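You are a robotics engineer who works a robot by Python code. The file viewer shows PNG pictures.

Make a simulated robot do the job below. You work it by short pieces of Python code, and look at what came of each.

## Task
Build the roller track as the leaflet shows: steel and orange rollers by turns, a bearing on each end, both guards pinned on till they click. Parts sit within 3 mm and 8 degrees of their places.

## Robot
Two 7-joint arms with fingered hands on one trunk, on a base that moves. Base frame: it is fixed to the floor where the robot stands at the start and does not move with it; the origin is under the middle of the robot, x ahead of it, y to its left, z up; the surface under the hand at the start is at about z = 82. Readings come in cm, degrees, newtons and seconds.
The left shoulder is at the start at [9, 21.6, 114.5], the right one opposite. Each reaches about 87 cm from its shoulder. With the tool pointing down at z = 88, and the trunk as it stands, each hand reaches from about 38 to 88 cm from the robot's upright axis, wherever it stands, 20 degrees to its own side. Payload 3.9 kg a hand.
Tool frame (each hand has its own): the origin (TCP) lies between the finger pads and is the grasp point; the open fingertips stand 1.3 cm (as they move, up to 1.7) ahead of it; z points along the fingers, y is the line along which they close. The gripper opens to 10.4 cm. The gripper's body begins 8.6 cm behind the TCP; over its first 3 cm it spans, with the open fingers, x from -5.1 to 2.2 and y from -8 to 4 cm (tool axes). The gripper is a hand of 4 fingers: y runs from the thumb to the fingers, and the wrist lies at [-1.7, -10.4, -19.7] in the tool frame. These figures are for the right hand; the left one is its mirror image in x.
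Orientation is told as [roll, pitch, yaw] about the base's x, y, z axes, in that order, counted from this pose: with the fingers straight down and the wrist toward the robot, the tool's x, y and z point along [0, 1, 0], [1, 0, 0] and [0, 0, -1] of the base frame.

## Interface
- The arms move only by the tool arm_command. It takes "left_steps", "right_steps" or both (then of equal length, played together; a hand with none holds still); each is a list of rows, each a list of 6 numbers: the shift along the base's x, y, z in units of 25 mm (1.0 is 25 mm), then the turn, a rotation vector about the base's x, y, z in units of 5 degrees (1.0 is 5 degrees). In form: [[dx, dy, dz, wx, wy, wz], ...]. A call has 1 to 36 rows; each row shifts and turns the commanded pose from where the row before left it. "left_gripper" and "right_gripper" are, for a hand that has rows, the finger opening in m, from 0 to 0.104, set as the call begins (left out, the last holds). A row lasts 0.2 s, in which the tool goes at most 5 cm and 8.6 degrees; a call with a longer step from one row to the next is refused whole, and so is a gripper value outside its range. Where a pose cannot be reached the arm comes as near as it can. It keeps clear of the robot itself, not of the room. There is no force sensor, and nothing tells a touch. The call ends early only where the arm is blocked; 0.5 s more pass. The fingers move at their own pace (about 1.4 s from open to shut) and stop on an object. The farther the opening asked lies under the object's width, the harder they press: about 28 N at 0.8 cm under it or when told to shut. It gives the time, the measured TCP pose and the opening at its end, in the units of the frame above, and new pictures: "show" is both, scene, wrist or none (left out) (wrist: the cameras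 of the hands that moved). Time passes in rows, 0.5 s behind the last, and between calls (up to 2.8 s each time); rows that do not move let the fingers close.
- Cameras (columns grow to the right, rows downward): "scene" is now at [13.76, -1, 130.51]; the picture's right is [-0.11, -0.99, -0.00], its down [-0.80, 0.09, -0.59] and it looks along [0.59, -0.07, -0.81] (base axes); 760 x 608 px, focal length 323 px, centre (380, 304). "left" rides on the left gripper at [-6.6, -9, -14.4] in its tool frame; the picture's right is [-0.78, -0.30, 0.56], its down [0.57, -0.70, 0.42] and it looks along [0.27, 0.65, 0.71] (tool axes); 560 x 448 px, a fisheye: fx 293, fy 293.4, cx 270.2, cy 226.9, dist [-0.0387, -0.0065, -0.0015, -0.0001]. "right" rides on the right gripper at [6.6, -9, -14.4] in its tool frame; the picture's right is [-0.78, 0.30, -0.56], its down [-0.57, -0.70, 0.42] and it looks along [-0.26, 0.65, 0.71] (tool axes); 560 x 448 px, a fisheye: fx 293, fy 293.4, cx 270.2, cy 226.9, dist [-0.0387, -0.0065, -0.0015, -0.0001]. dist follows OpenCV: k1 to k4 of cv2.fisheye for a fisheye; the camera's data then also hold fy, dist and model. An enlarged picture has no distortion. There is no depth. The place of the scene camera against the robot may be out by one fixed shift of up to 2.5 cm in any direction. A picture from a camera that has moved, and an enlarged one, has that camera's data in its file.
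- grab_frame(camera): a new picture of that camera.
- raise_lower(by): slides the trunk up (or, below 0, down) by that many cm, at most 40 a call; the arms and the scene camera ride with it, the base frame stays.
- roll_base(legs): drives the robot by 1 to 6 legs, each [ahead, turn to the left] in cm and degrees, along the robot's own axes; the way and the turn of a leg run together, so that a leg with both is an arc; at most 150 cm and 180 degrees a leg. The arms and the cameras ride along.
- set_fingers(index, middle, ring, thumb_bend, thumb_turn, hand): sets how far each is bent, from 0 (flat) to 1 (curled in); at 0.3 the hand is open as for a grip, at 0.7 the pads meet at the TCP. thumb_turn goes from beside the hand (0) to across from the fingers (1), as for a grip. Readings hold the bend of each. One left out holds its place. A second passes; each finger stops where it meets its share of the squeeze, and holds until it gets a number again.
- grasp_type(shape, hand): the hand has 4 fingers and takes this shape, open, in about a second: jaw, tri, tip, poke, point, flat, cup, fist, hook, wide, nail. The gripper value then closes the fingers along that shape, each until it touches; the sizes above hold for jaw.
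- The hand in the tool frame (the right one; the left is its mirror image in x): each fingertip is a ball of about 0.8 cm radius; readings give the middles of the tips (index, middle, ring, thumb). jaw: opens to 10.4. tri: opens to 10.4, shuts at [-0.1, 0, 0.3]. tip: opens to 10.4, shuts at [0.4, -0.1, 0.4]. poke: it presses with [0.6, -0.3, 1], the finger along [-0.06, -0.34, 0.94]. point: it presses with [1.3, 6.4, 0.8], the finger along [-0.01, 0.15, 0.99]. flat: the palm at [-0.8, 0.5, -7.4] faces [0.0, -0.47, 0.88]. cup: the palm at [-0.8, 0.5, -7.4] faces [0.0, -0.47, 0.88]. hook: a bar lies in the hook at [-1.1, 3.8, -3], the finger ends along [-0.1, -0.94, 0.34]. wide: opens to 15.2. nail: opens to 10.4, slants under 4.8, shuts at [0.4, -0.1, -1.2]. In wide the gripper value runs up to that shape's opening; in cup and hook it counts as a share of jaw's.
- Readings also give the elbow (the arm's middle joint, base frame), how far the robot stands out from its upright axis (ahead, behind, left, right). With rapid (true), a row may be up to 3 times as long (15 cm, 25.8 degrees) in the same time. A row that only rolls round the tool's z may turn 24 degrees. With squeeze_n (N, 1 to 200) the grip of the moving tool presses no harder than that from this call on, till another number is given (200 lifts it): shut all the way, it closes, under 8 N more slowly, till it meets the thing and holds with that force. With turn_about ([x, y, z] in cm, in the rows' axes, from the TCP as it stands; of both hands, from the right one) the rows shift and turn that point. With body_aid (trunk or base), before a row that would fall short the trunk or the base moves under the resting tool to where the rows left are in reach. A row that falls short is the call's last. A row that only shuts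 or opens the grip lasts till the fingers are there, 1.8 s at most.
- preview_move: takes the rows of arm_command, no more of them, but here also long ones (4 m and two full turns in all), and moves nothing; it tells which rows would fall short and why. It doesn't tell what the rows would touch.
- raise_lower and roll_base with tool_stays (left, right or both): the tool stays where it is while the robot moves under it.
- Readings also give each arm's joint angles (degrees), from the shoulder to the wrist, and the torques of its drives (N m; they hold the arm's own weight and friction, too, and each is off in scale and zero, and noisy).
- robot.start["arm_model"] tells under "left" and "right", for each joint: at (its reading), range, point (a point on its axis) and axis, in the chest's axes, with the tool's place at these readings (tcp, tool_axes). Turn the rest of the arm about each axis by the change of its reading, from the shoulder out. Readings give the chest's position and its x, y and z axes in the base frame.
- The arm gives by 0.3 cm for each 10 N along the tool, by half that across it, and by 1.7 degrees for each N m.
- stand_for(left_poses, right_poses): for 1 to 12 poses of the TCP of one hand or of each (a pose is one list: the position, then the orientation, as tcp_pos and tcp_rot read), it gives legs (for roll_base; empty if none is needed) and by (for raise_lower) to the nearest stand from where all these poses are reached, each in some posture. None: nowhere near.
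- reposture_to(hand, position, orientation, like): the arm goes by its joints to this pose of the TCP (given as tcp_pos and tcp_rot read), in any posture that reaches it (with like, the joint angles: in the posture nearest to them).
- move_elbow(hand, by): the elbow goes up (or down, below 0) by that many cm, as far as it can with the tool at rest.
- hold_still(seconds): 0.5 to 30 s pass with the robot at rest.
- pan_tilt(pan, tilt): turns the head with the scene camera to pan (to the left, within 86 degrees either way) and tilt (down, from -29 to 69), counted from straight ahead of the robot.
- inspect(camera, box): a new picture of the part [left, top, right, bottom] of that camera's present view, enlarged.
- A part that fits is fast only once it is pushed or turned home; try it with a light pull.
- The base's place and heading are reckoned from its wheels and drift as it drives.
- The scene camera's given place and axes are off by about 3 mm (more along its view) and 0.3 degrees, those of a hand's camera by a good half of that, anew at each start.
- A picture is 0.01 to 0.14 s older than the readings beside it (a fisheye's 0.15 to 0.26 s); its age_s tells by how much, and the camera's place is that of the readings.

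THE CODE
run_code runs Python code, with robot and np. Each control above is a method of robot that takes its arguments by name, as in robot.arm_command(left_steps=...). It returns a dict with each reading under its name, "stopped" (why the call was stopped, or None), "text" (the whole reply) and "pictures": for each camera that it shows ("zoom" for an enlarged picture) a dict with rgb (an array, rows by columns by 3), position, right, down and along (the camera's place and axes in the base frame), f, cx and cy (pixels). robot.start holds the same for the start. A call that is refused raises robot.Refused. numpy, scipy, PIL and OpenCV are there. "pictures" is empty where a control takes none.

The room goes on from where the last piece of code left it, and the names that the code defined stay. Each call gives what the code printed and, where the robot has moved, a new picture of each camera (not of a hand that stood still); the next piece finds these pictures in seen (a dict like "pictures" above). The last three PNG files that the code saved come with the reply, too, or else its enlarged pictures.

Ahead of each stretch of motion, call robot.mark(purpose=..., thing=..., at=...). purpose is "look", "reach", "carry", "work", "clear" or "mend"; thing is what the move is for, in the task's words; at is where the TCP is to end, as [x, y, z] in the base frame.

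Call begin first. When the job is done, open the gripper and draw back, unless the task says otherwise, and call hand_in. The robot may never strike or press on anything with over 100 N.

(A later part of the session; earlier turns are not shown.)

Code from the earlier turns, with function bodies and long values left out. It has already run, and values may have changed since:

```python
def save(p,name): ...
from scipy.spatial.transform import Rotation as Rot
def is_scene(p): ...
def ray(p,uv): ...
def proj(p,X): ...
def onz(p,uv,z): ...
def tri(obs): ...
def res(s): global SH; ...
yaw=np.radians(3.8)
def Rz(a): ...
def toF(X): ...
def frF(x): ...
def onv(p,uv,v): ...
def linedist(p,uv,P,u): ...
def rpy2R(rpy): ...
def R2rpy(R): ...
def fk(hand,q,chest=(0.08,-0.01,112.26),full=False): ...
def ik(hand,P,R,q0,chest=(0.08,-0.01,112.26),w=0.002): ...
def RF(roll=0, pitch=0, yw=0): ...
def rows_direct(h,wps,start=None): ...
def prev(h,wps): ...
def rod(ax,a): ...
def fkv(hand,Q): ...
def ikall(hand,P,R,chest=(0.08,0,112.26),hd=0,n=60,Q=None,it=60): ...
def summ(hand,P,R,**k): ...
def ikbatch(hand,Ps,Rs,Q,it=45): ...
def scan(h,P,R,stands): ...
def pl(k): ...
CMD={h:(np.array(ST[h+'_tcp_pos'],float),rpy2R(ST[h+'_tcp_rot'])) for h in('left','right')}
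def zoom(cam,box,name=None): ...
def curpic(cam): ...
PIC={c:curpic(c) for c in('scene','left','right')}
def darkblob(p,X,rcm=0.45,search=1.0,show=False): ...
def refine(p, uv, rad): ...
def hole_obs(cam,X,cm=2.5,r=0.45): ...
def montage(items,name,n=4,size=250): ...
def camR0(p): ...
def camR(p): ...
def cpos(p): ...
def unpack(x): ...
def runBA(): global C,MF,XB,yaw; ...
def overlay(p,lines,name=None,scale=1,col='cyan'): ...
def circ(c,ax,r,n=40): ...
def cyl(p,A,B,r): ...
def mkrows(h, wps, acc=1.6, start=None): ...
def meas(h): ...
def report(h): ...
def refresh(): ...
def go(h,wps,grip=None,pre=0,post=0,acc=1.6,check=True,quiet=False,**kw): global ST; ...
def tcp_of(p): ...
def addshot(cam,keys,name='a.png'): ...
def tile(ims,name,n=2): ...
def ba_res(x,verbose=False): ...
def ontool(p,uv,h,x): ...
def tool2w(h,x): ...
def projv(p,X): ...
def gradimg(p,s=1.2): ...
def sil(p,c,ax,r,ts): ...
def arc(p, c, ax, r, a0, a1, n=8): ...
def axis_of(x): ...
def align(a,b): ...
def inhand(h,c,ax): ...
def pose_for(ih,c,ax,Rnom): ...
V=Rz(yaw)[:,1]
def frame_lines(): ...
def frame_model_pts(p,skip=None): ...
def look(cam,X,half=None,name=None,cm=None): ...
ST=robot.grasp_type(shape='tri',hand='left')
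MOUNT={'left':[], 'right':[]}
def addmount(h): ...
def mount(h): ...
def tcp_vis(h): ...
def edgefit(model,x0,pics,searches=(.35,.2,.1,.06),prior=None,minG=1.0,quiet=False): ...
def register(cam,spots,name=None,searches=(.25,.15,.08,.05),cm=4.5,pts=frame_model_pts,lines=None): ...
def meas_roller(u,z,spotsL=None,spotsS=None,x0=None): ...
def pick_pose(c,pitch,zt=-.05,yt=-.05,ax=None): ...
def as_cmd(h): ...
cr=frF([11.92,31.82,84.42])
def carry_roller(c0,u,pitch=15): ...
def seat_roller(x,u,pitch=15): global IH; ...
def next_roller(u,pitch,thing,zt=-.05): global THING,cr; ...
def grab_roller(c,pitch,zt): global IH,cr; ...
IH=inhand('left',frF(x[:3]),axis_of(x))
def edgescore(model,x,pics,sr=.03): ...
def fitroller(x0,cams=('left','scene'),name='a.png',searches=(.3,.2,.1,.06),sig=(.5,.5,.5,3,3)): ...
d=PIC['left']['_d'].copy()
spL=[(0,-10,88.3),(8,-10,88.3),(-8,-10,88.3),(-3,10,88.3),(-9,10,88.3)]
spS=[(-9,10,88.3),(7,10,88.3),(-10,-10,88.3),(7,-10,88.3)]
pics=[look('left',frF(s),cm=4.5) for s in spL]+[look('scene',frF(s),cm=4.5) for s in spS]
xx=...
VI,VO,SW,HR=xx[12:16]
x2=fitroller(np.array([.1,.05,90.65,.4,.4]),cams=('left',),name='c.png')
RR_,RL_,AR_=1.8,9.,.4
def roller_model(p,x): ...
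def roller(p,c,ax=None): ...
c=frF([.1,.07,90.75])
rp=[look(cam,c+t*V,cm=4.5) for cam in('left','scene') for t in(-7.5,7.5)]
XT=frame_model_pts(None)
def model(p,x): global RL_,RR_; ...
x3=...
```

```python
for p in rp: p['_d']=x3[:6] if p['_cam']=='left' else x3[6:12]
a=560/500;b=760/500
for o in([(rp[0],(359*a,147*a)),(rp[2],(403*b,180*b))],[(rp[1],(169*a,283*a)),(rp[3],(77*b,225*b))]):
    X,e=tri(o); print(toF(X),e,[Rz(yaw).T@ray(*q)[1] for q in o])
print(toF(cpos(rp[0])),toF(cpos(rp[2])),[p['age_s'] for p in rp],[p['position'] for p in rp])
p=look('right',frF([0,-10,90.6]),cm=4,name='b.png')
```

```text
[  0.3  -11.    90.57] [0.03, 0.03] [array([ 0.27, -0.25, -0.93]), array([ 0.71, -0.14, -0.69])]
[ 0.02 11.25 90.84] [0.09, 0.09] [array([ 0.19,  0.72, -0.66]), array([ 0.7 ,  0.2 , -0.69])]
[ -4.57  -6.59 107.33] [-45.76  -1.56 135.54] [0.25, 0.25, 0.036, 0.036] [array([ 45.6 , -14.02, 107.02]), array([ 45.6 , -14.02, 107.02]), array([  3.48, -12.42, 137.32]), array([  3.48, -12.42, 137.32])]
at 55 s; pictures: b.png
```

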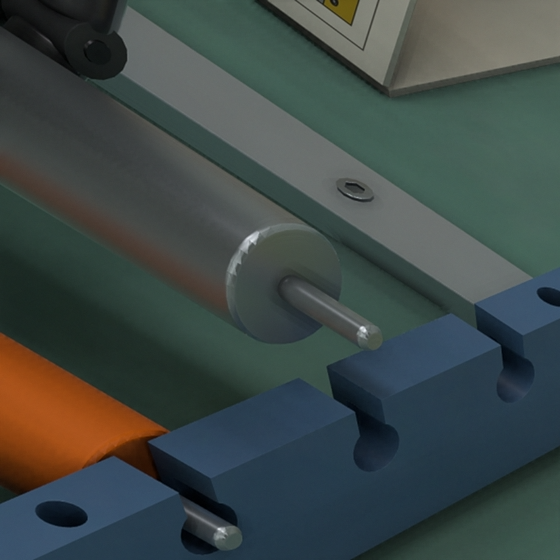

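```python
RR_,RL_=1.8,9.
def seat_roller(x,u,pitch=15):
    global IH
    IH=inhand('left',frF(x[:3]),axis_of(x)); Rn=RF(0,pitch,0)
    go('left',[(*pose_for(IH,frF([u,0,90.35]),V,Rn),.6,.15),(*pose_for(IH,frF([u,0,86.7]),V,Rn),.8)],acc=.8)
    refresh(); look('right',frF([u,-10.5,87]),cm=4,name='a.png'); look('scene',frF([u,0,87]),cm=10,name='b.png')
seat_roller(np.array([.16,.09,90.7,.65,.6]),0)
```

```text
left F [-0.   -0.25 87.1 ] err [ 0.02 -0.11  0.28] [ 0.26 -0.2   0.12] w 2.86 stop None t 56.5
  q [75.1, 43.8, -78.4, 78.5, -112.1, 66.5, -119.8] tq [12.23, 3.55, 7.17, -0.3, 0.42, -0.2, 0.1] 
  tips [[-0.8, 2.24, 0.43], [1.06, 2.2, 0.38], [3.05, -0.49, -6.47], [0.04, -2.45, 0.34]] bend [0.59, 0.59, 1.0, 0.6, 1.0]
at 57 s; pictures: scene, left, a.png, b.png
```

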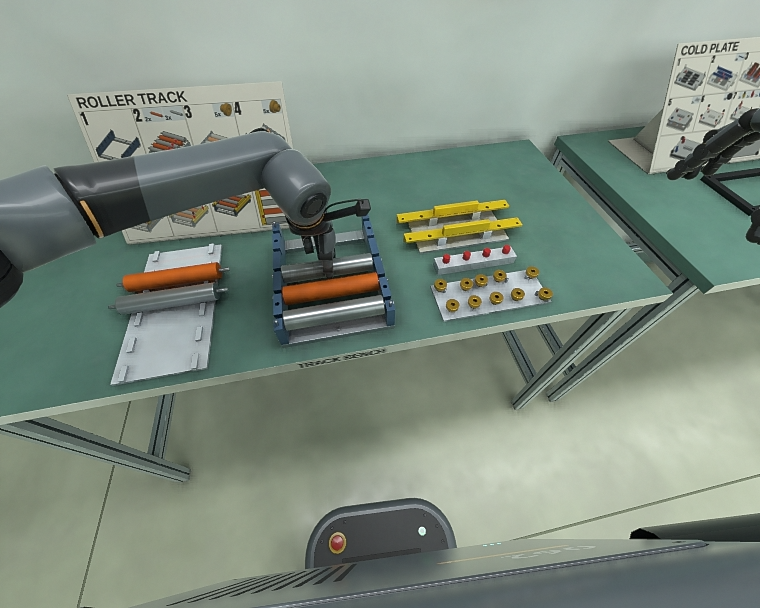

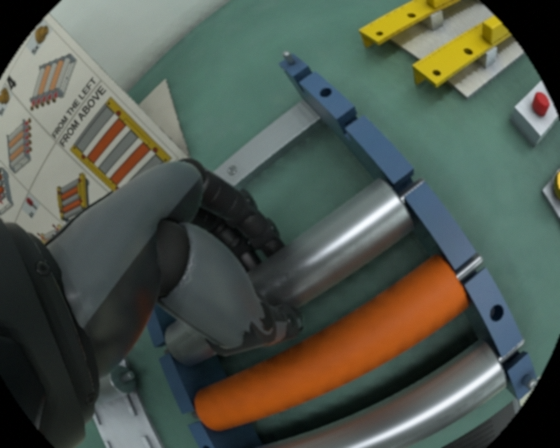

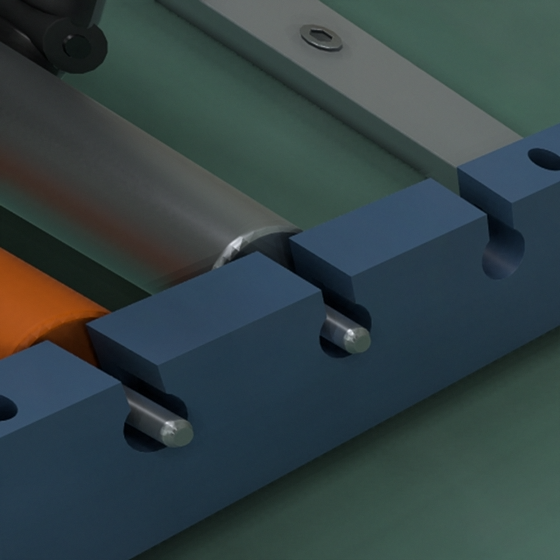

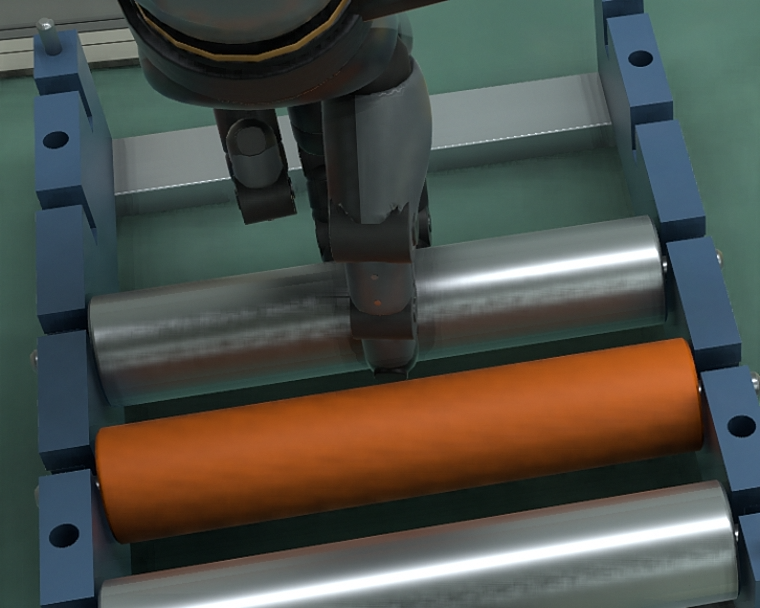

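```python
x=next_roller(6.15,7,'second orange roller')
```

```text
left F [ 5.98 31.74 88.35] err [-0.21 -0.06 -0.01] [-0.    0.2   0.21] w 3.92 stop None t 61.1
  q [58.9, 78.1, -72.0, 76.0, -95.3, 45.3, -159.2] tq [10.63, 8.2, 7.6, -2.57, 0.57, -0.58, -0.01] 
  tips [[-0.95, 2.74, 0.39], [1.08, 2.64, 0.43], [3.01, -0.68, -5.39], [0.01, -2.87, 0.28]] bend [0.55, 0.55, 0.95, 0.55, 1.0]
[47, 47, 46, 46, 46]
roller in F [ 6.33 31.78 84.49 -0.02 -0.03]
at 61 s; pictures: scene, left, a.png
```

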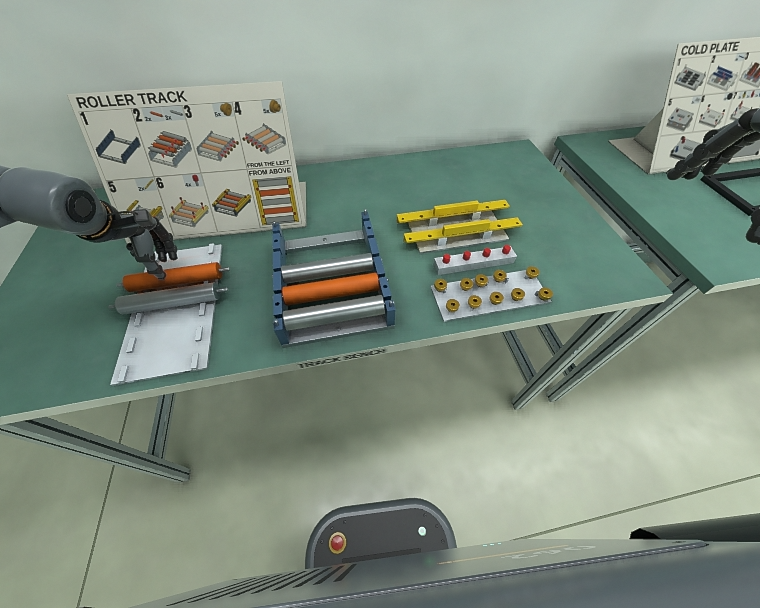

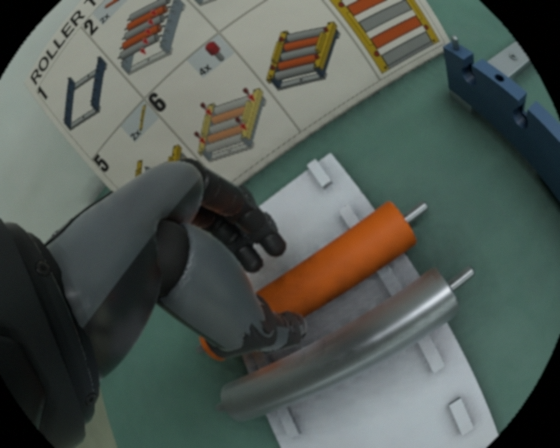

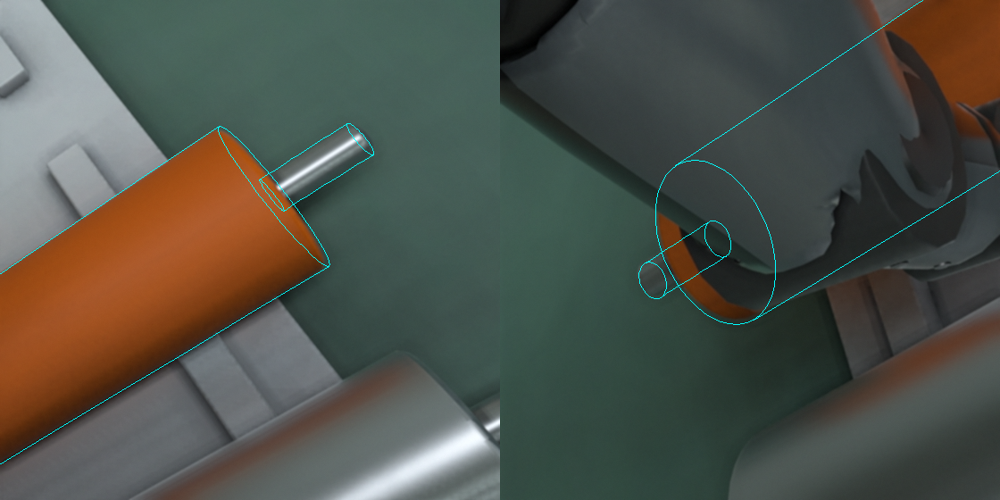

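```python
x=grab_roller([6.24,31.82,84.42],7,-.05)
if IH[0][2]<.12 and ST['left_gripper_width']<3.4:
    def meas_roller(u,z):
        refresh()
        register('left',[(u,-10,88.3),(min(u+7,11),-10,88.3),(u-6,-10,88.3),(u-3,10,88.3),(u-8,10,88.3)])
        register('scene',[(-9,10,88.3),(7,10,88.3),(-10,-10,88.3),(7,-10,88.3)])
        x=fitroller(np.array([u,0,z,0,0.])); print('in hand',inhand('left',frF(x[:3]),axis_of(x)))
        return x
    x=carry_roller(cr,5.6)
```

```text
left F [ 6.25 31.64 84.37] err [-0.03 -0.13  0.01] [-0.    0.2   0.21] w 3.92 stop None t 62.9
  q [57.4, 74.1, -74.9, 71.8, -95.7, 40.8, -159.5] tq [11.97, 8.55, 7.86, -3.11, 0.59, -0.48, 0.02] 
  tips [[-0.95, 2.74, 0.39], [1.08, 2.64, 0.43], [3.01, -0.68, -5.39], [0.01, -2.87, 0.28]] bend [0.55, 0.55, 0.95, 0.55, 1.0]
left F [ 6.23 31.64 84.33] err [-0.05 -0.13 -0.03] [-0.    0.3   0.21] w 3.1 stop None t 64.0
  q [57.4, 74.1, -74.9, 71.8, -95.8, 40.8, -159.4] tq [11.6, 9.28, 7.94, -2.16, 0.55, -0.61, 0.09] 
  tips [[-0.97, 2.29, 0.37], [1.15, 2.28, 0.32], [3.02, -0.72, -5.79], [0.15, -2.41, 0.18]] bend [0.59, 0.59, 0.98, 0.59, 1.0]
[52, 52, 52, 52, 46]
roller in F [ 6.24 31.82 84.38  0.1   0.61]
(array([ 0.05, -0.05, -0.01]), array([ 1.  , -0.  , -0.01]))
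left F [ 5.77  0.05 90.78] err [0.13 0.1  0.1 ] [0.04 0.   0.18] w 2.98 stop None t 68.0
  q [77.9, 39.2, -75.4, 63.9, -107.5, 67.3, -130.7] tq [15.73, 5.69, 8.5, -0.78, 0.46, -0.53, 0.05] 
  tips [[-0.97, 2.29, 0.37], [1.03, 2.34, 0.46], [2.99, -0.54, -6.36], [-0.02, -2.26, 0.19]] bend [0.59, 0.59, 1.0, 0.6, 1.0]
fit n 126 median 0.003 inliers 1.0
left d [-0.08  0.09 -0.16 -0.04  0.07 -0.  ]
fit n 107 median 0.003 inliers 0.99
scene d [ 0.03  0.05 -0.04  0.03 -0.01  0.03]
[120, 120, 106, 106, 84]
roller in F [ 5.91  0.2  90.48  0.39 -0.64]
in hand (array([0.25, 0.31, 0.12]), array([ 1.  , -0.01,  0.  ]))
at 68 s; pictures: scene, left, a.png
```

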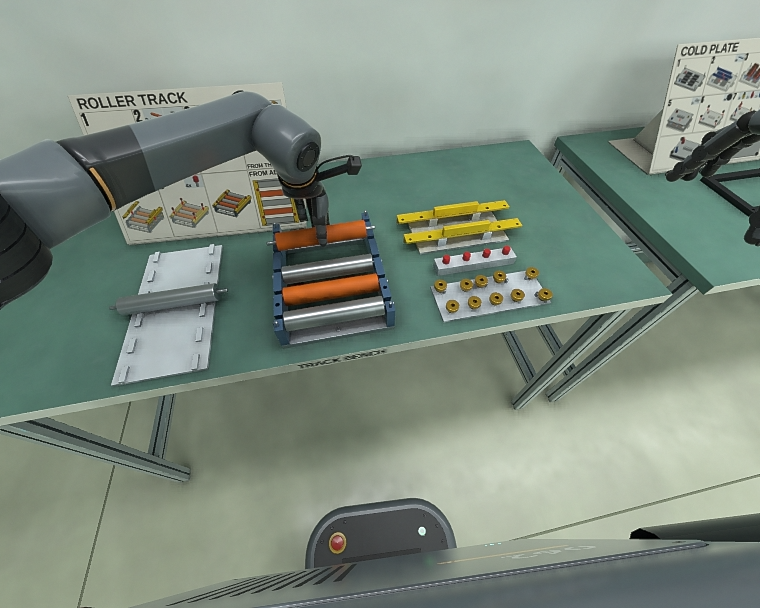

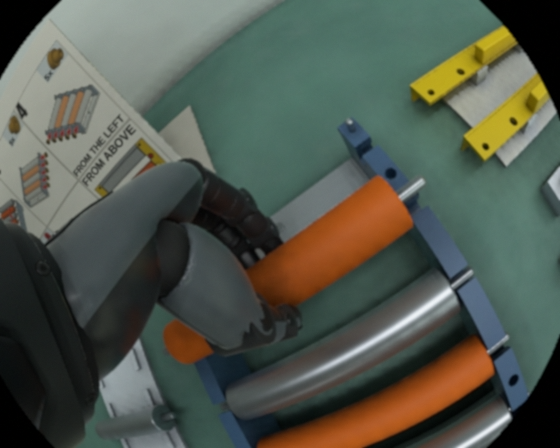

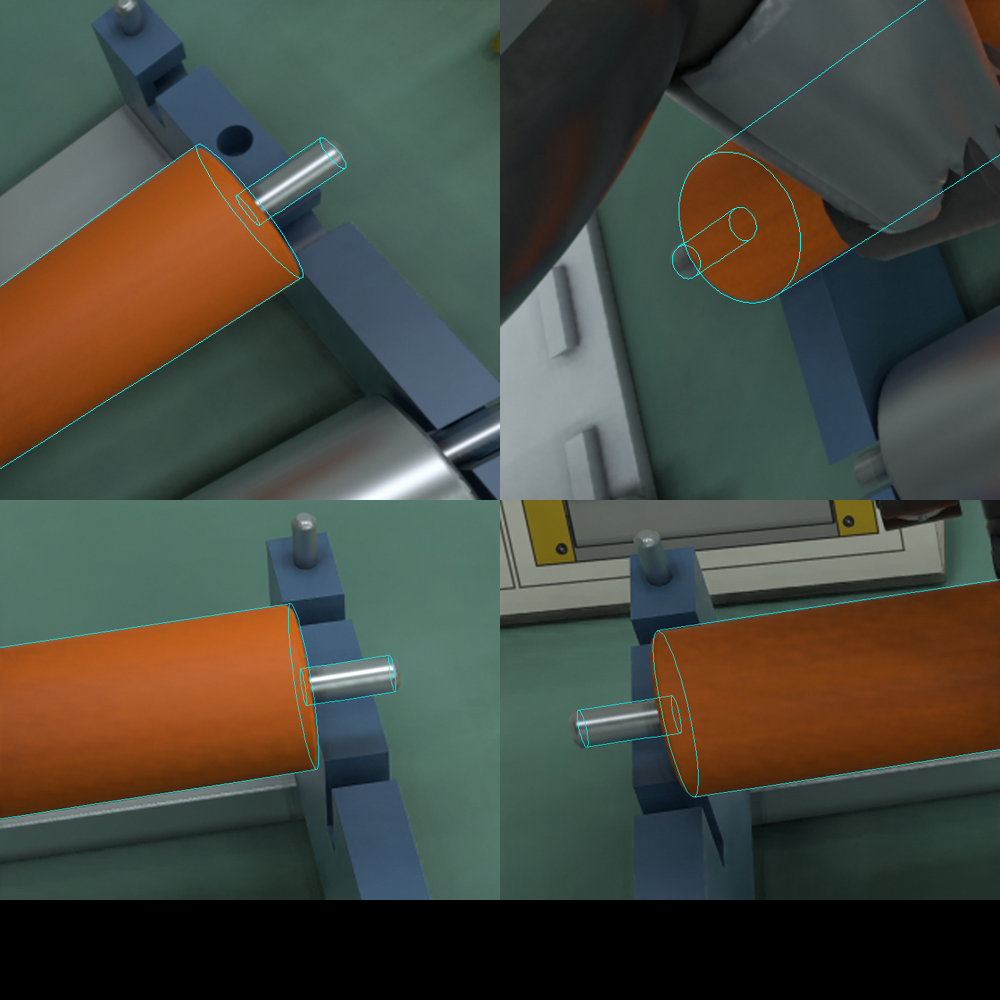

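```python
seat_roller(x-np.array([.03,.04,0,0,0]),5.6)
```

```text
left F [ 5.5  -0.35 86.87] err [ 0.14 -0.14 -0.03] [ 0.17 -0.   -0.03] w 2.98 stop None t 69.6
  q [75.8, 36.7, -77.2, 61.8, -109.6, 64.4, -130.1] tq [15.93, 5.61, 7.95, -0.82, 0.44, -0.48, 0.09] 
  tips [[-0.97, 2.29, 0.37], [1.03, 2.34, 0.46], [2.99, -0.54, -6.36], [-0.02, -2.26, 0.19]] bend [0.59, 0.59, 1.0, 0.6, 1.0]
at 70 s; pictures: scene, left, a.png, b.png
```

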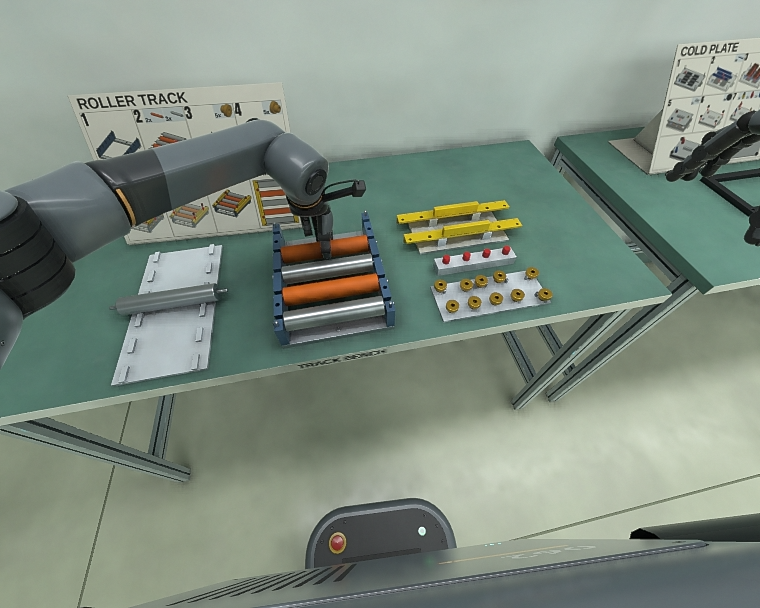

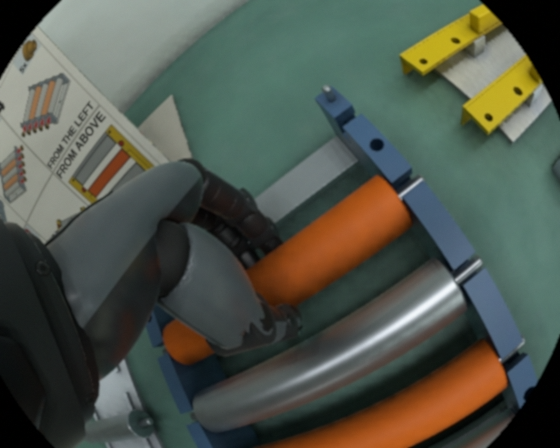

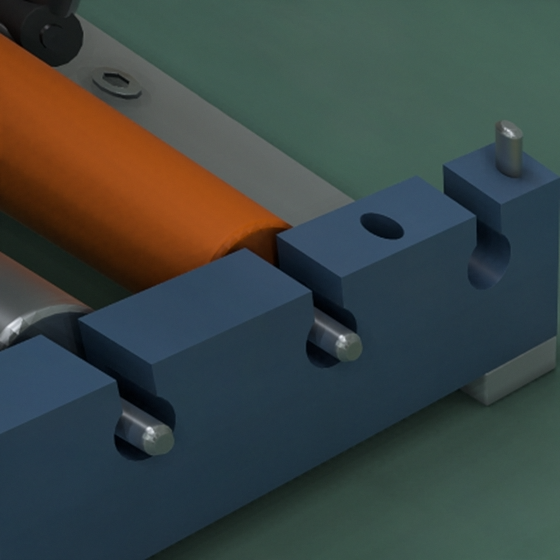

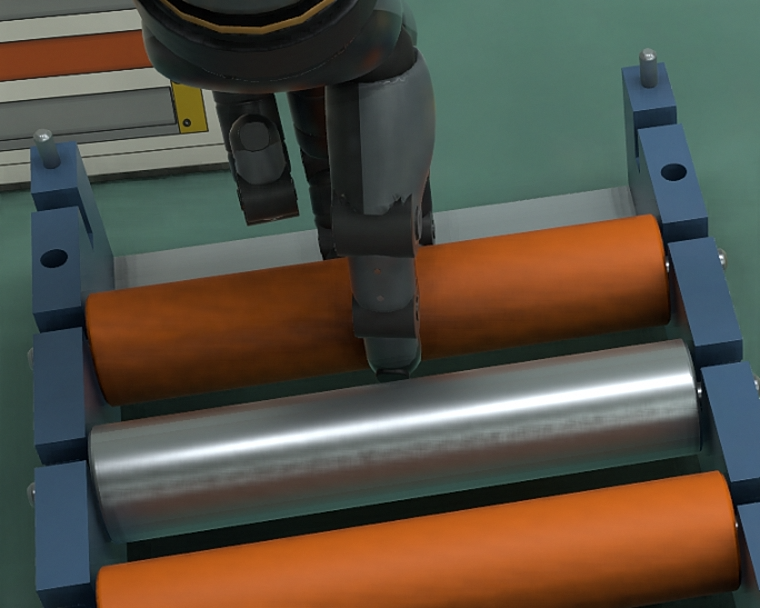

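```python
x=next_roller(0.38,2,'third steel roller',-.12)
```

```text
left F [ 0.51 31.76 88.3 ] err [ 0.08 -0.04  0.  ] [0.1  0.   0.21] w 3.97 stop None t 74.1
  q [56.7, 90.0, -75.1, 94.3, -104.7, 36.9, -145.0] tq [8.83, 8.56, 7.87, -2.64, 0.38, -0.56, 0.12] 
  tips [[-0.93, 2.82, 0.4], [1.06, 2.78, 0.47], [3.03, -0.6, -5.42], [0.04, -2.88, 0.36]] bend [0.55, 0.55, 0.95, 0.55, 1.0]
[49, 48, 48, 46, 46]
roller in F [ 0.44 31.86 83.97 -0.17  0.07]
at 74 s; pictures: scene, left, a.png
```

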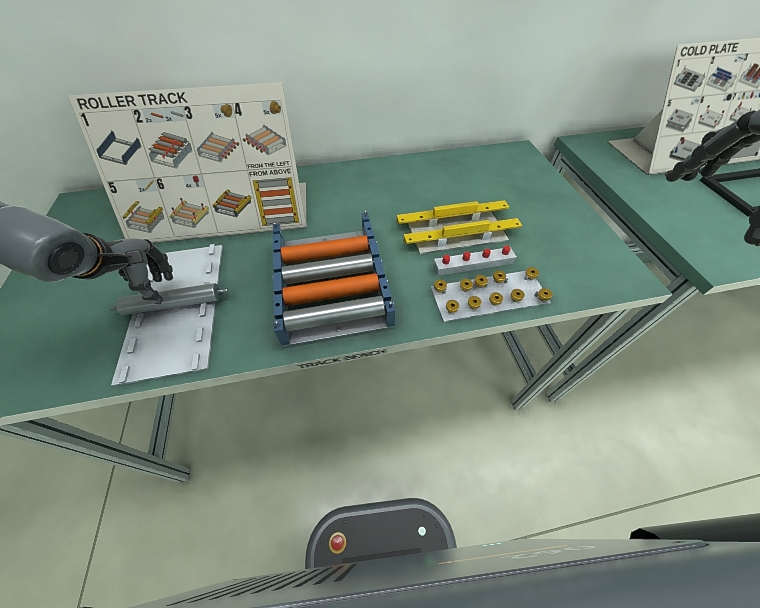

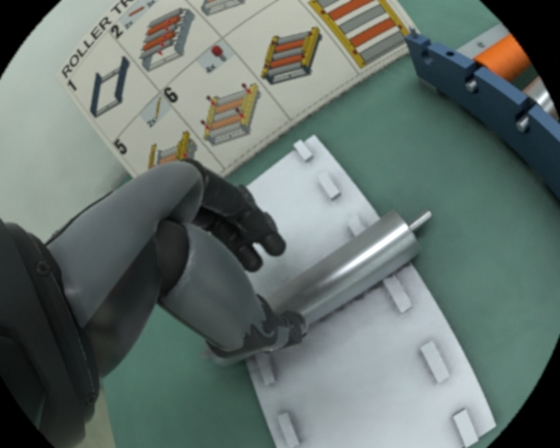

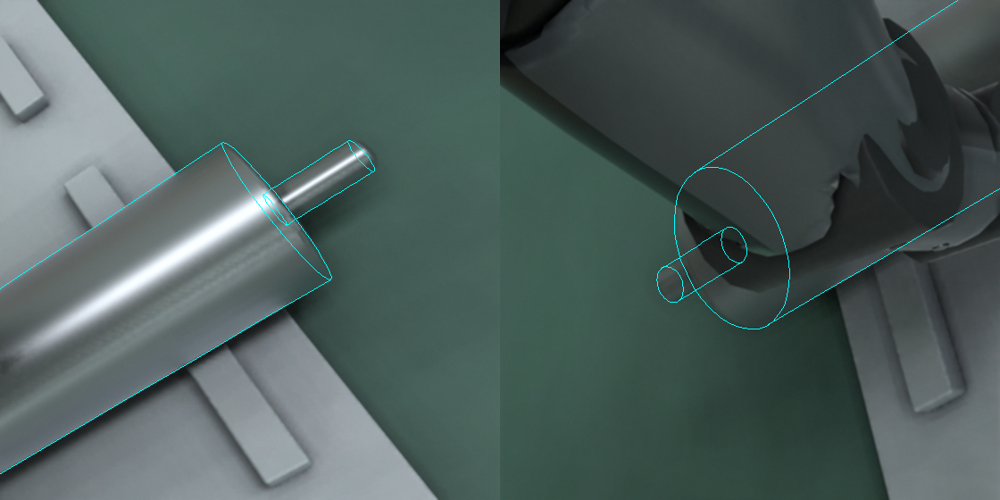

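```python
x=grab_roller([0.4,31.85,84.38],2,-.12)
if IH[0][2]<.15 and ST['left_gripper_width']<3.4:
    x=carry_roller(cr,11.2)
```

```text
left F [ 0.43 31.73 84.29] err [-0.02 -0.07  0.03] [0.1  0.   0.21] w 3.97 stop None t 75.3
  q [56.5, 86.3, -79.3, 91.5, -108.6, 33.0, -141.6] tq [9.33, 8.84, 7.84, -2.7, 0.41, -0.53, 0.04] 
  tips [[-0.93, 2.82, 0.4], [1.06, 2.78, 0.47], [3.03, -0.6, -5.42], [0.04, -2.88, 0.36]] bend [0.55, 0.55, 0.95, 0.55, 1.0]
left F [ 0.44 31.75 84.26] err [-0.01 -0.05  0.  ] [-0.   -0.    0.31] w 2.75 stop None t 76.6
  q [56.5, 86.3, -79.3, 91.5, -108.6, 33.0, -141.6] tq [10.06, 8.81, 8.29, -2.94, 0.34, -0.53, 0.05] 
  tips [[-0.91, 2.22, 0.41], [1.1, 2.19, 0.37], [3.04, -0.75, -6.05], [0.01, -2.45, 0.17]] bend [0.59, 0.59, 0.99, 0.6, 1.0]
[48, 48, 48, 48, 40]
roller in F [ 0.48 31.94 84.45  0.03  0.42]
(array([ 0.14,  0.03, -0.19]), array([ 1.  , -0.  , -0.01]))
left F [11.32 -0.06 90.53] err [0.2  0.08 0.01] [0.41 0.   0.24] w 0.0 stop None t 80.7
  q [80.8, 29.6, -76.2, 42.4, -102.9, 65.0, -142.6] tq [15.57, 5.7, 6.27, -1.91, 0.53, -0.45, 0.01] 
  tips [[-0.69, 0.71, 0.42], [1.15, 0.25, 0.29], [2.88, -0.58, -6.34], [-0.02, -0.01, 0.14]] bend [0.7, 0.71, 1.0, 0.7, 1.0]
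fit n 150 median 0.003 inliers 1.0
left d [-0.05  0.11 -0.06  0.    0.04  0.01]
fit n 126 median 0.005 inliers 0.99
scene d [ 0.04  0.02 -0.02  0.04  0.01  0.05]
[40, 36, 36, 36, 30]
roller in F [11.38  0.31 90.62  0.57  1.26]
in hand (array([ 0.45,  0.23, -0.17]), array([ 1.  , -0.02, -0.03]))
at 81 s; pictures: scene, left, a.png
```

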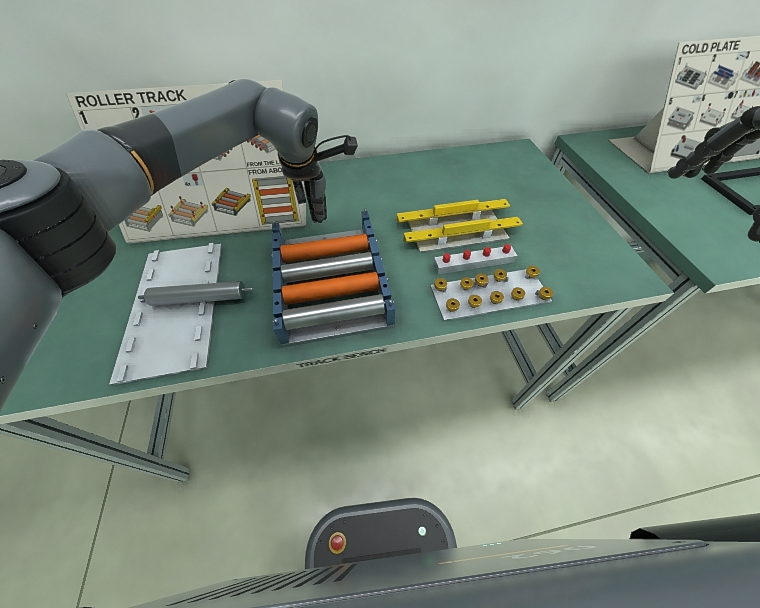

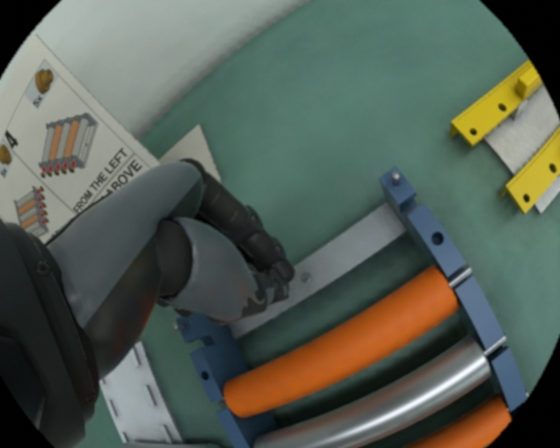

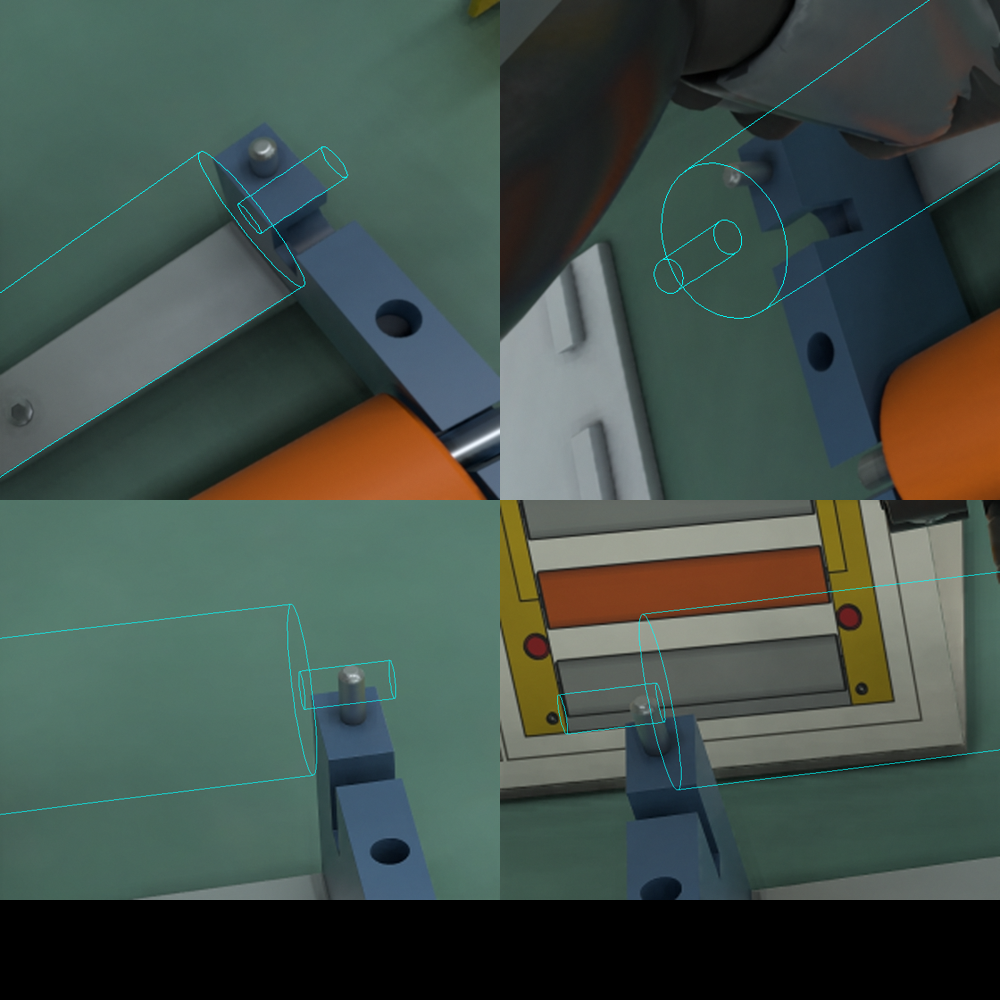

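```python
p=look('scene',frF([0,28,84.5]),cm=11,name='b.png')
```

```text
at 81 s; pictures: b.png
```

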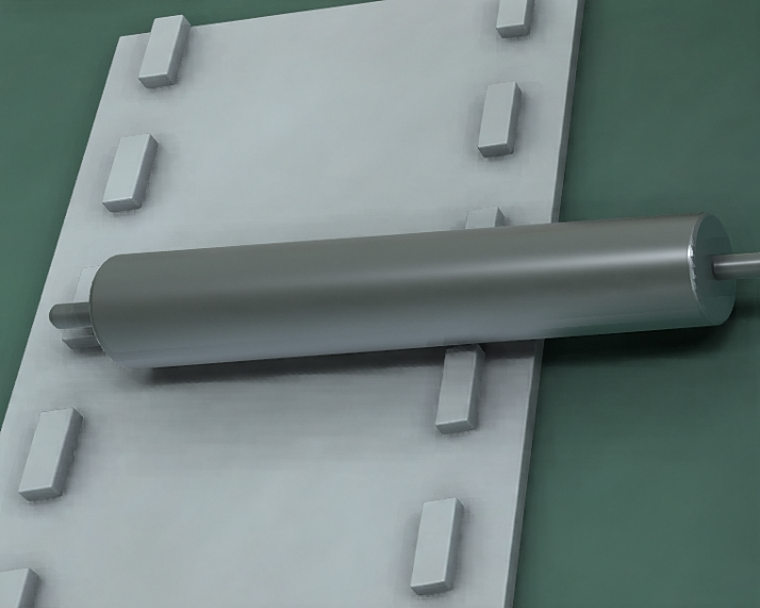

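```python
A=toF(onz(p,(50,317),84.42)); Bq=toF(onz(p,(714,266),84.42)); d=(A-Bq)/np.linalg.norm(A-Bq); print(A,Bq,np.linalg.norm(A-Bq))
c=Bq+9*d
x=fitroller(np.r_[c,np.degrees(np.arctan2(-d[0],d[1])),0],cams=('scene',),sig=(.5,.5,.05,2,.3))
for n,top,bot in(('near chock front-left',(437,420),(437,432)),('front-right',(471,417),(472,428))):
    Pb=onz(p,bot,82.62); o,dd=ray(p,top); zs=np.linspace(82.6,84,141); e=[np.linalg.norm(proj(p,[Pb[0],Pb[1],z])-top) for z in zs]; print(n,toF(Pb),zs[np.argmin(e)])
for uv in[(448,351),(481,347),(471,211),(502,208),(480,147),(512,144),(489,84),(520,82)]: print(uv,toF(onz(p,uv,83.1)))
```

```text
[ 1.7  37.99 84.42] [-0.4  17.84 84.42] 20.261435465854564
[60, 60, 60, 60, 60]
roller in F [ 0.47 26.74 84.42 -6.09  0.13]
near chock front-left [-3.81 26.61 82.62] 83.00999999999999
front-right [-3.87 25.56 82.62] 83.02
(448, 351) [-1.04 26.39 83.1 ]
(481, 347) [-1.09 25.39 83.1 ]
(471, 211) [ 4.81 26.35 83.1 ]
(502, 208) [ 4.73 25.35 83.1 ]
(480, 147) [ 7.7  26.37 83.1 ]
(512, 144) [ 7.62 25.32 83.1 ]
(489, 84) [10.69 26.39 83.1 ]
(520, 82) [10.57 25.35 83.1 ]
at 81 s; pictures: a.png
```

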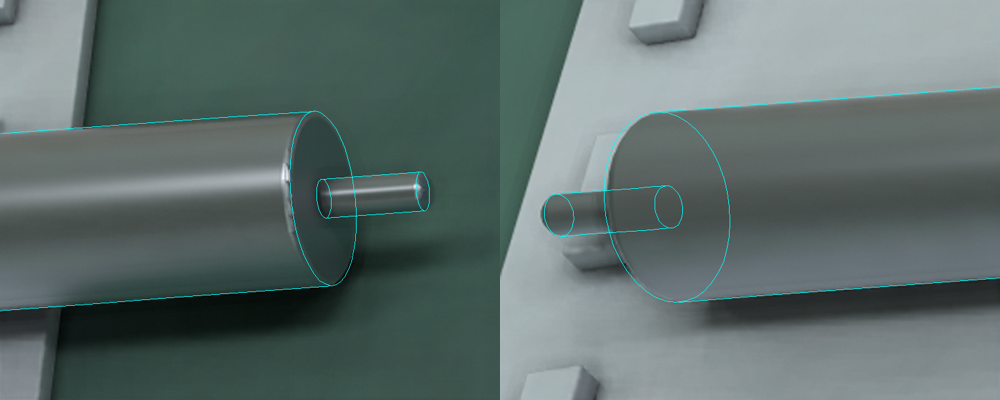

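```python
xr=x.copy(); cr=frF(xr[:3]); ar=axis_of([0,0,0,xr[3],0])
Pg,Rg=pick_pose(cr,0,.1,ax=ar)
robot.mark(purpose='mend',thing='third steel roller (slipped onto the rack)',at=Pg.tolist())
P0,R0_=CMD['left']
go('left',[(P0+[0,0,3],R0_,2.5,3),(Pg+[0,0,8],Rg,4.5,3),(Pg+[0,0,3.6],Rg,2.5)],grip=4.4,post=1)
refresh(); addmount('left'); as_cmd('left')
x=fitroller(xr,cams=('left',),sig=(.2,.2,.15,.5,.2))
x2=fitroller(xr,cams=('left','scene'),sig=(.2,.2,.15,.5,.2),name='b.png')
```

```text
left F [ 0.51 26.68 88.22] err [-0.01 -0.    0.1 ] [0.23 0.28 0.3 ] w 4.18 stop None t 83.4
  q [60.5, 87.2, -77.1, 98.0, -108.9, 36.9, -142.6] tq [9.63, 7.33, 7.91, -1.92, 0.3, -0.45, 0.15] 
  tips [[-0.87, 2.99, 0.4], [1.06, 2.93, 0.41], [2.94, -0.68, -5.37], [-0.01, -3.08, 0.33]] bend [0.53, 0.53, 0.95, 0.54, 1.0]
[48, 48, 48, 48, 48]
roller in F [ 0.5  26.63 84.05 -6.36  0.17]
[85, 85, 82, 79, 78]
roller in F [ 0.32 26.56 84.56 -6.32 -0.07]
at 83 s; pictures: scene, left, a.png, b.png
```

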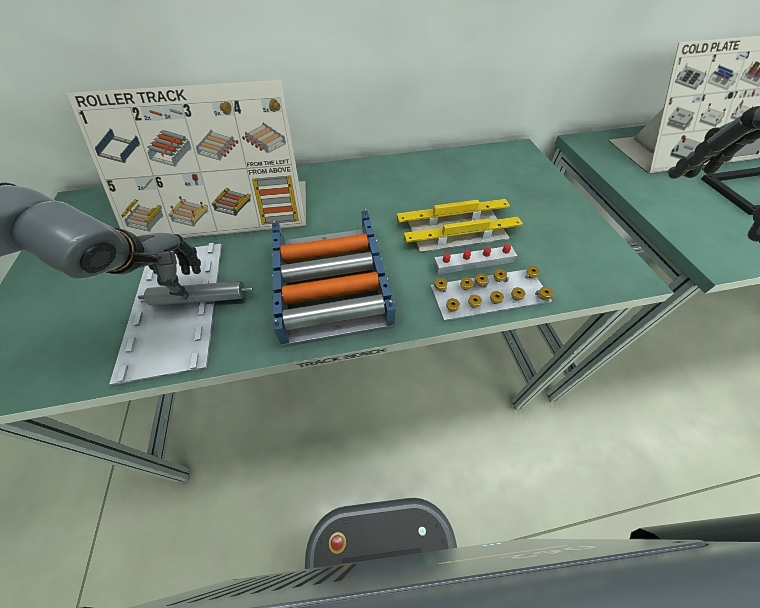

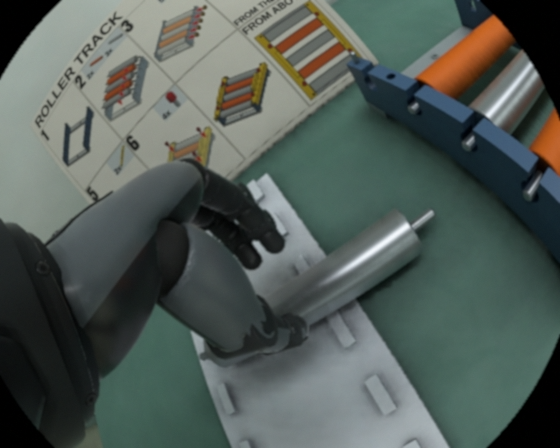

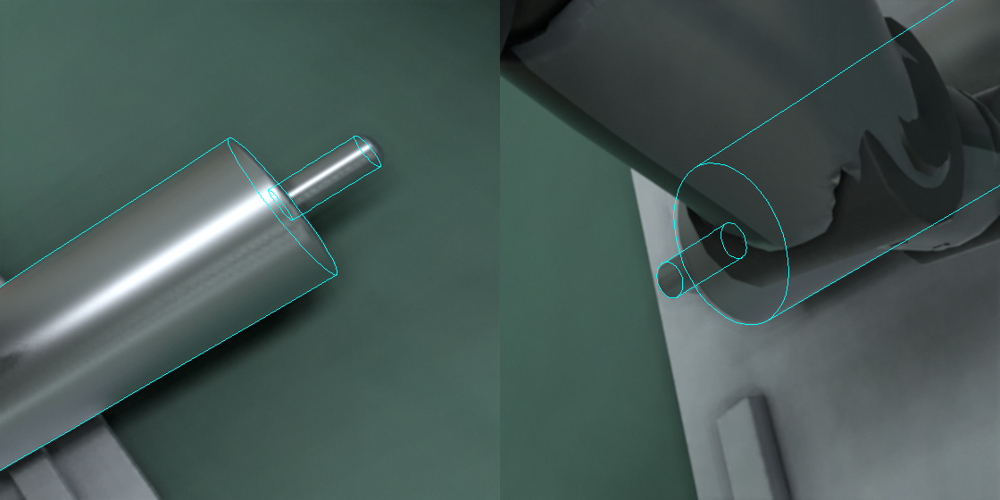

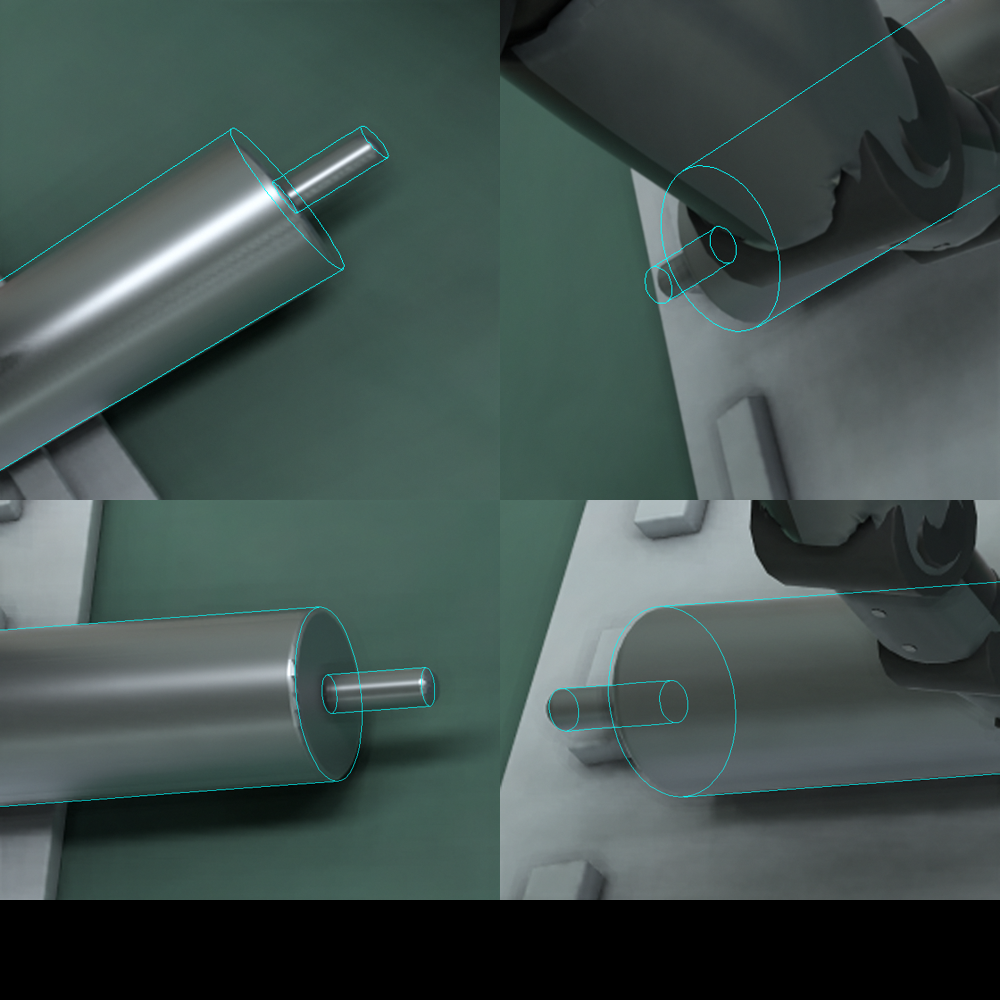

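```python
q=curpic('left'); zz=zoom('left',[200,100,400,300])
print(PIC['left']['position'],q['position'],zz['position'],PIC['left']['_d'])
print(PIC['left']['along'],q['along'],zz['along'])
print([m[0] for m in MOUNT['left']],mount('left')[0])
print(ST['chest position'],PIC['scene']['position'],PIC['scene']['along'])
dc=PIC['left'].pop('_d')
register('left',[(9,10,88.3),(2,10,88.3),(-4,10,88.3)],'b.png',searches=(.4,.25,.15,.08,.05))
P,R=tcp_vis('left'); print('vis-cmd',Rz(yaw).T@(P-CMD['left'][0]),np.degrees(Rot.from_matrix(R@CMD['left'][1].T).as_rotvec()))
x=fitroller(xr,cams=('left',),sig=(.3,.3,.3,.5,.2))
```

```text
[ 39.21  13.3  102.66] [ 39.21  13.3  102.66] [ 39.21  13.3  102.66] [-0.07  0.14 -0.11 -0.29 -0.22 -0.2 ]
[ 0.65  0.25 -0.72] [ 0.65  0.25 -0.72] [ 0.65  0.25 -0.72]
[array([ -6.62,  -8.84, -14.58]), array([ -6.62,  -8.82, -14.47]), array([ -6.73,  -8.91, -14.5 ]), array([ -6.74,  -8.9 , -14.4 ]), array([ -6.65,  -8.9 , -14.4 ]), array([ -6.59,  -8.9 , -14.36]), array([ -6.69,  -8.95, -14.42])] [ -6.56  -8.92 -14.42]
[-10.39, -11.13, 118.76] [  3.4  -12.4  137.11] [ 0.58 -0.08 -0.81]
fit n 162 median 0.005 inliers 1.0
left d [ 0.11  0.18  0.14 -0.06  0.02  0.1 ]
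vis-cmd [0.09 0.13 0.24] [0.23 0.24 0.3 ]
[48, 48, 48, 48, 48]
roller in F [ 0.58 26.78 84.29 -6.13  0.23]
at 83 s; pictures: b.png, a.png
```

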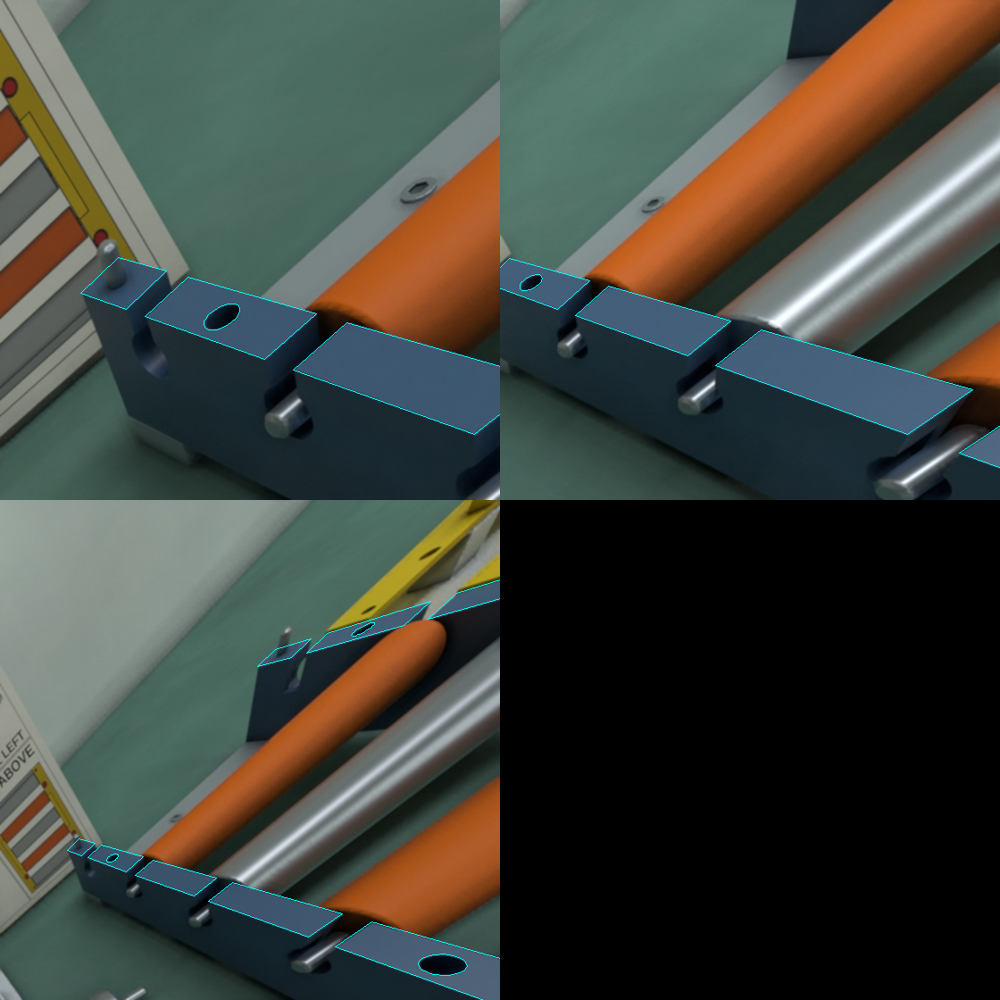

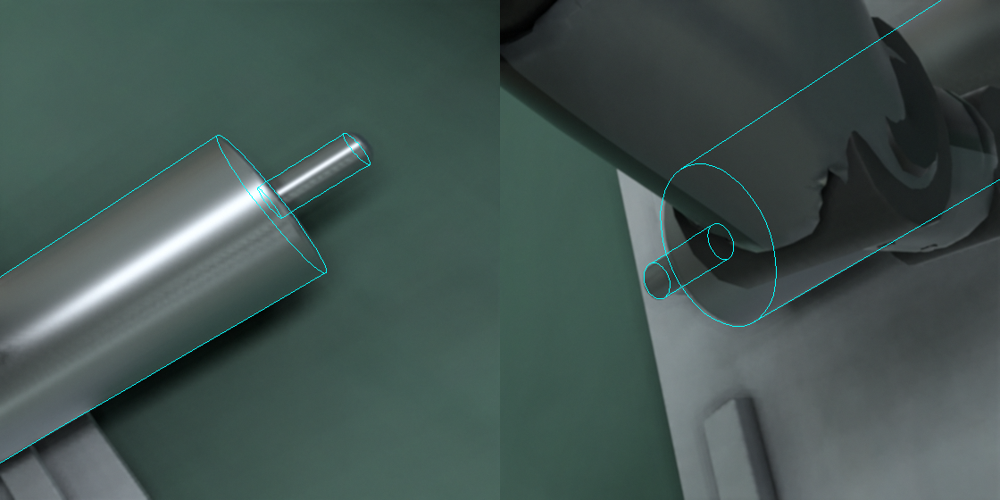

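```python
cr=frF([.48,26.65,84.06]); ar=axis_of([0,0,0,-6.3,0]); Pg,Rg=pick_pose(cr,0,0,ax=ar)
go('left',[(Pg,Rg,1.3)])
def fit_z(x0,name='a.png',cams=('left',),sig=(.3,.3,.4,.7,.7)):
    c=frF(x0[:3]); ax=axis_of(x0); pics=[look(cam,c+t*ax,cm=4.5) for cam in cams for t in(-7.5,7.5)]; best=[]
    los=Rz(yaw).T@(c-cpos(PIC['left'])); los/=np.linalg.norm(los)
    for dz in(-.5,-.25,0,.25,.5):
        x=edgefit(roller_model,x0+np.r_[los*dz,0,0],pics,(.25,.15,.08,.05),prior=lambda x:(x-x0)/sig,minG=.5,quiet=True); best.append((edgescore(roller_model,x,pics),x))
    best.sort(key=lambda b:-b[0]); x=best[0][1]; print([(round(b[0],1),round(b[1][2],2)) for b in best])
    tile([(lambda i:i.resize((500,500*i.height//i.width)))(overlay(p,roller(p,frF(x[:3]),axis_of(x)))) for p in pics],name)
    print(x,inhand('left',frF(x[:3]),axis_of(x))); return x
refresh(); as_cmd('left'); x=fit_z(np.r_[toF(cr),-6.3,0])
```

```text
left F [ 0.57 26.57 84.42] err [ 0.04 -0.03  0.36] [ 0.3  -0.03  0.51] w 4.18 stop None t 84.6
  q [58.6, 83.2, -79.4, 94.7, -113.9, 33.4, -138.9] tq [8.09, 6.35, 6.59, -1.86, 0.34, -0.34, 0.08] 
  tips [[-0.93, 2.83, 0.46], [1.06, 2.93, 0.41], [2.94, -0.68, -5.37], [-0.01, -3.08, 0.33]] bend [0.54, 0.53, 0.95, 0.54, 1.0]
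[(np.float64(50.6), np.float64(84.02)), (np.float64(50.5), np.float64(84.02)), (np.float64(50.4), np.float64(84.02)), (np.float64(50.4), np.float64(84.02)), (np.float64(50.4), np.float64(84.02))]
[ 0.47 26.61 84.02 -6.46  0.26] (array([ 0.01, -0.06,  0.04]), array([ 1.,  0., -0.]))
at 85 s; pictures: scene, left, a.png
```

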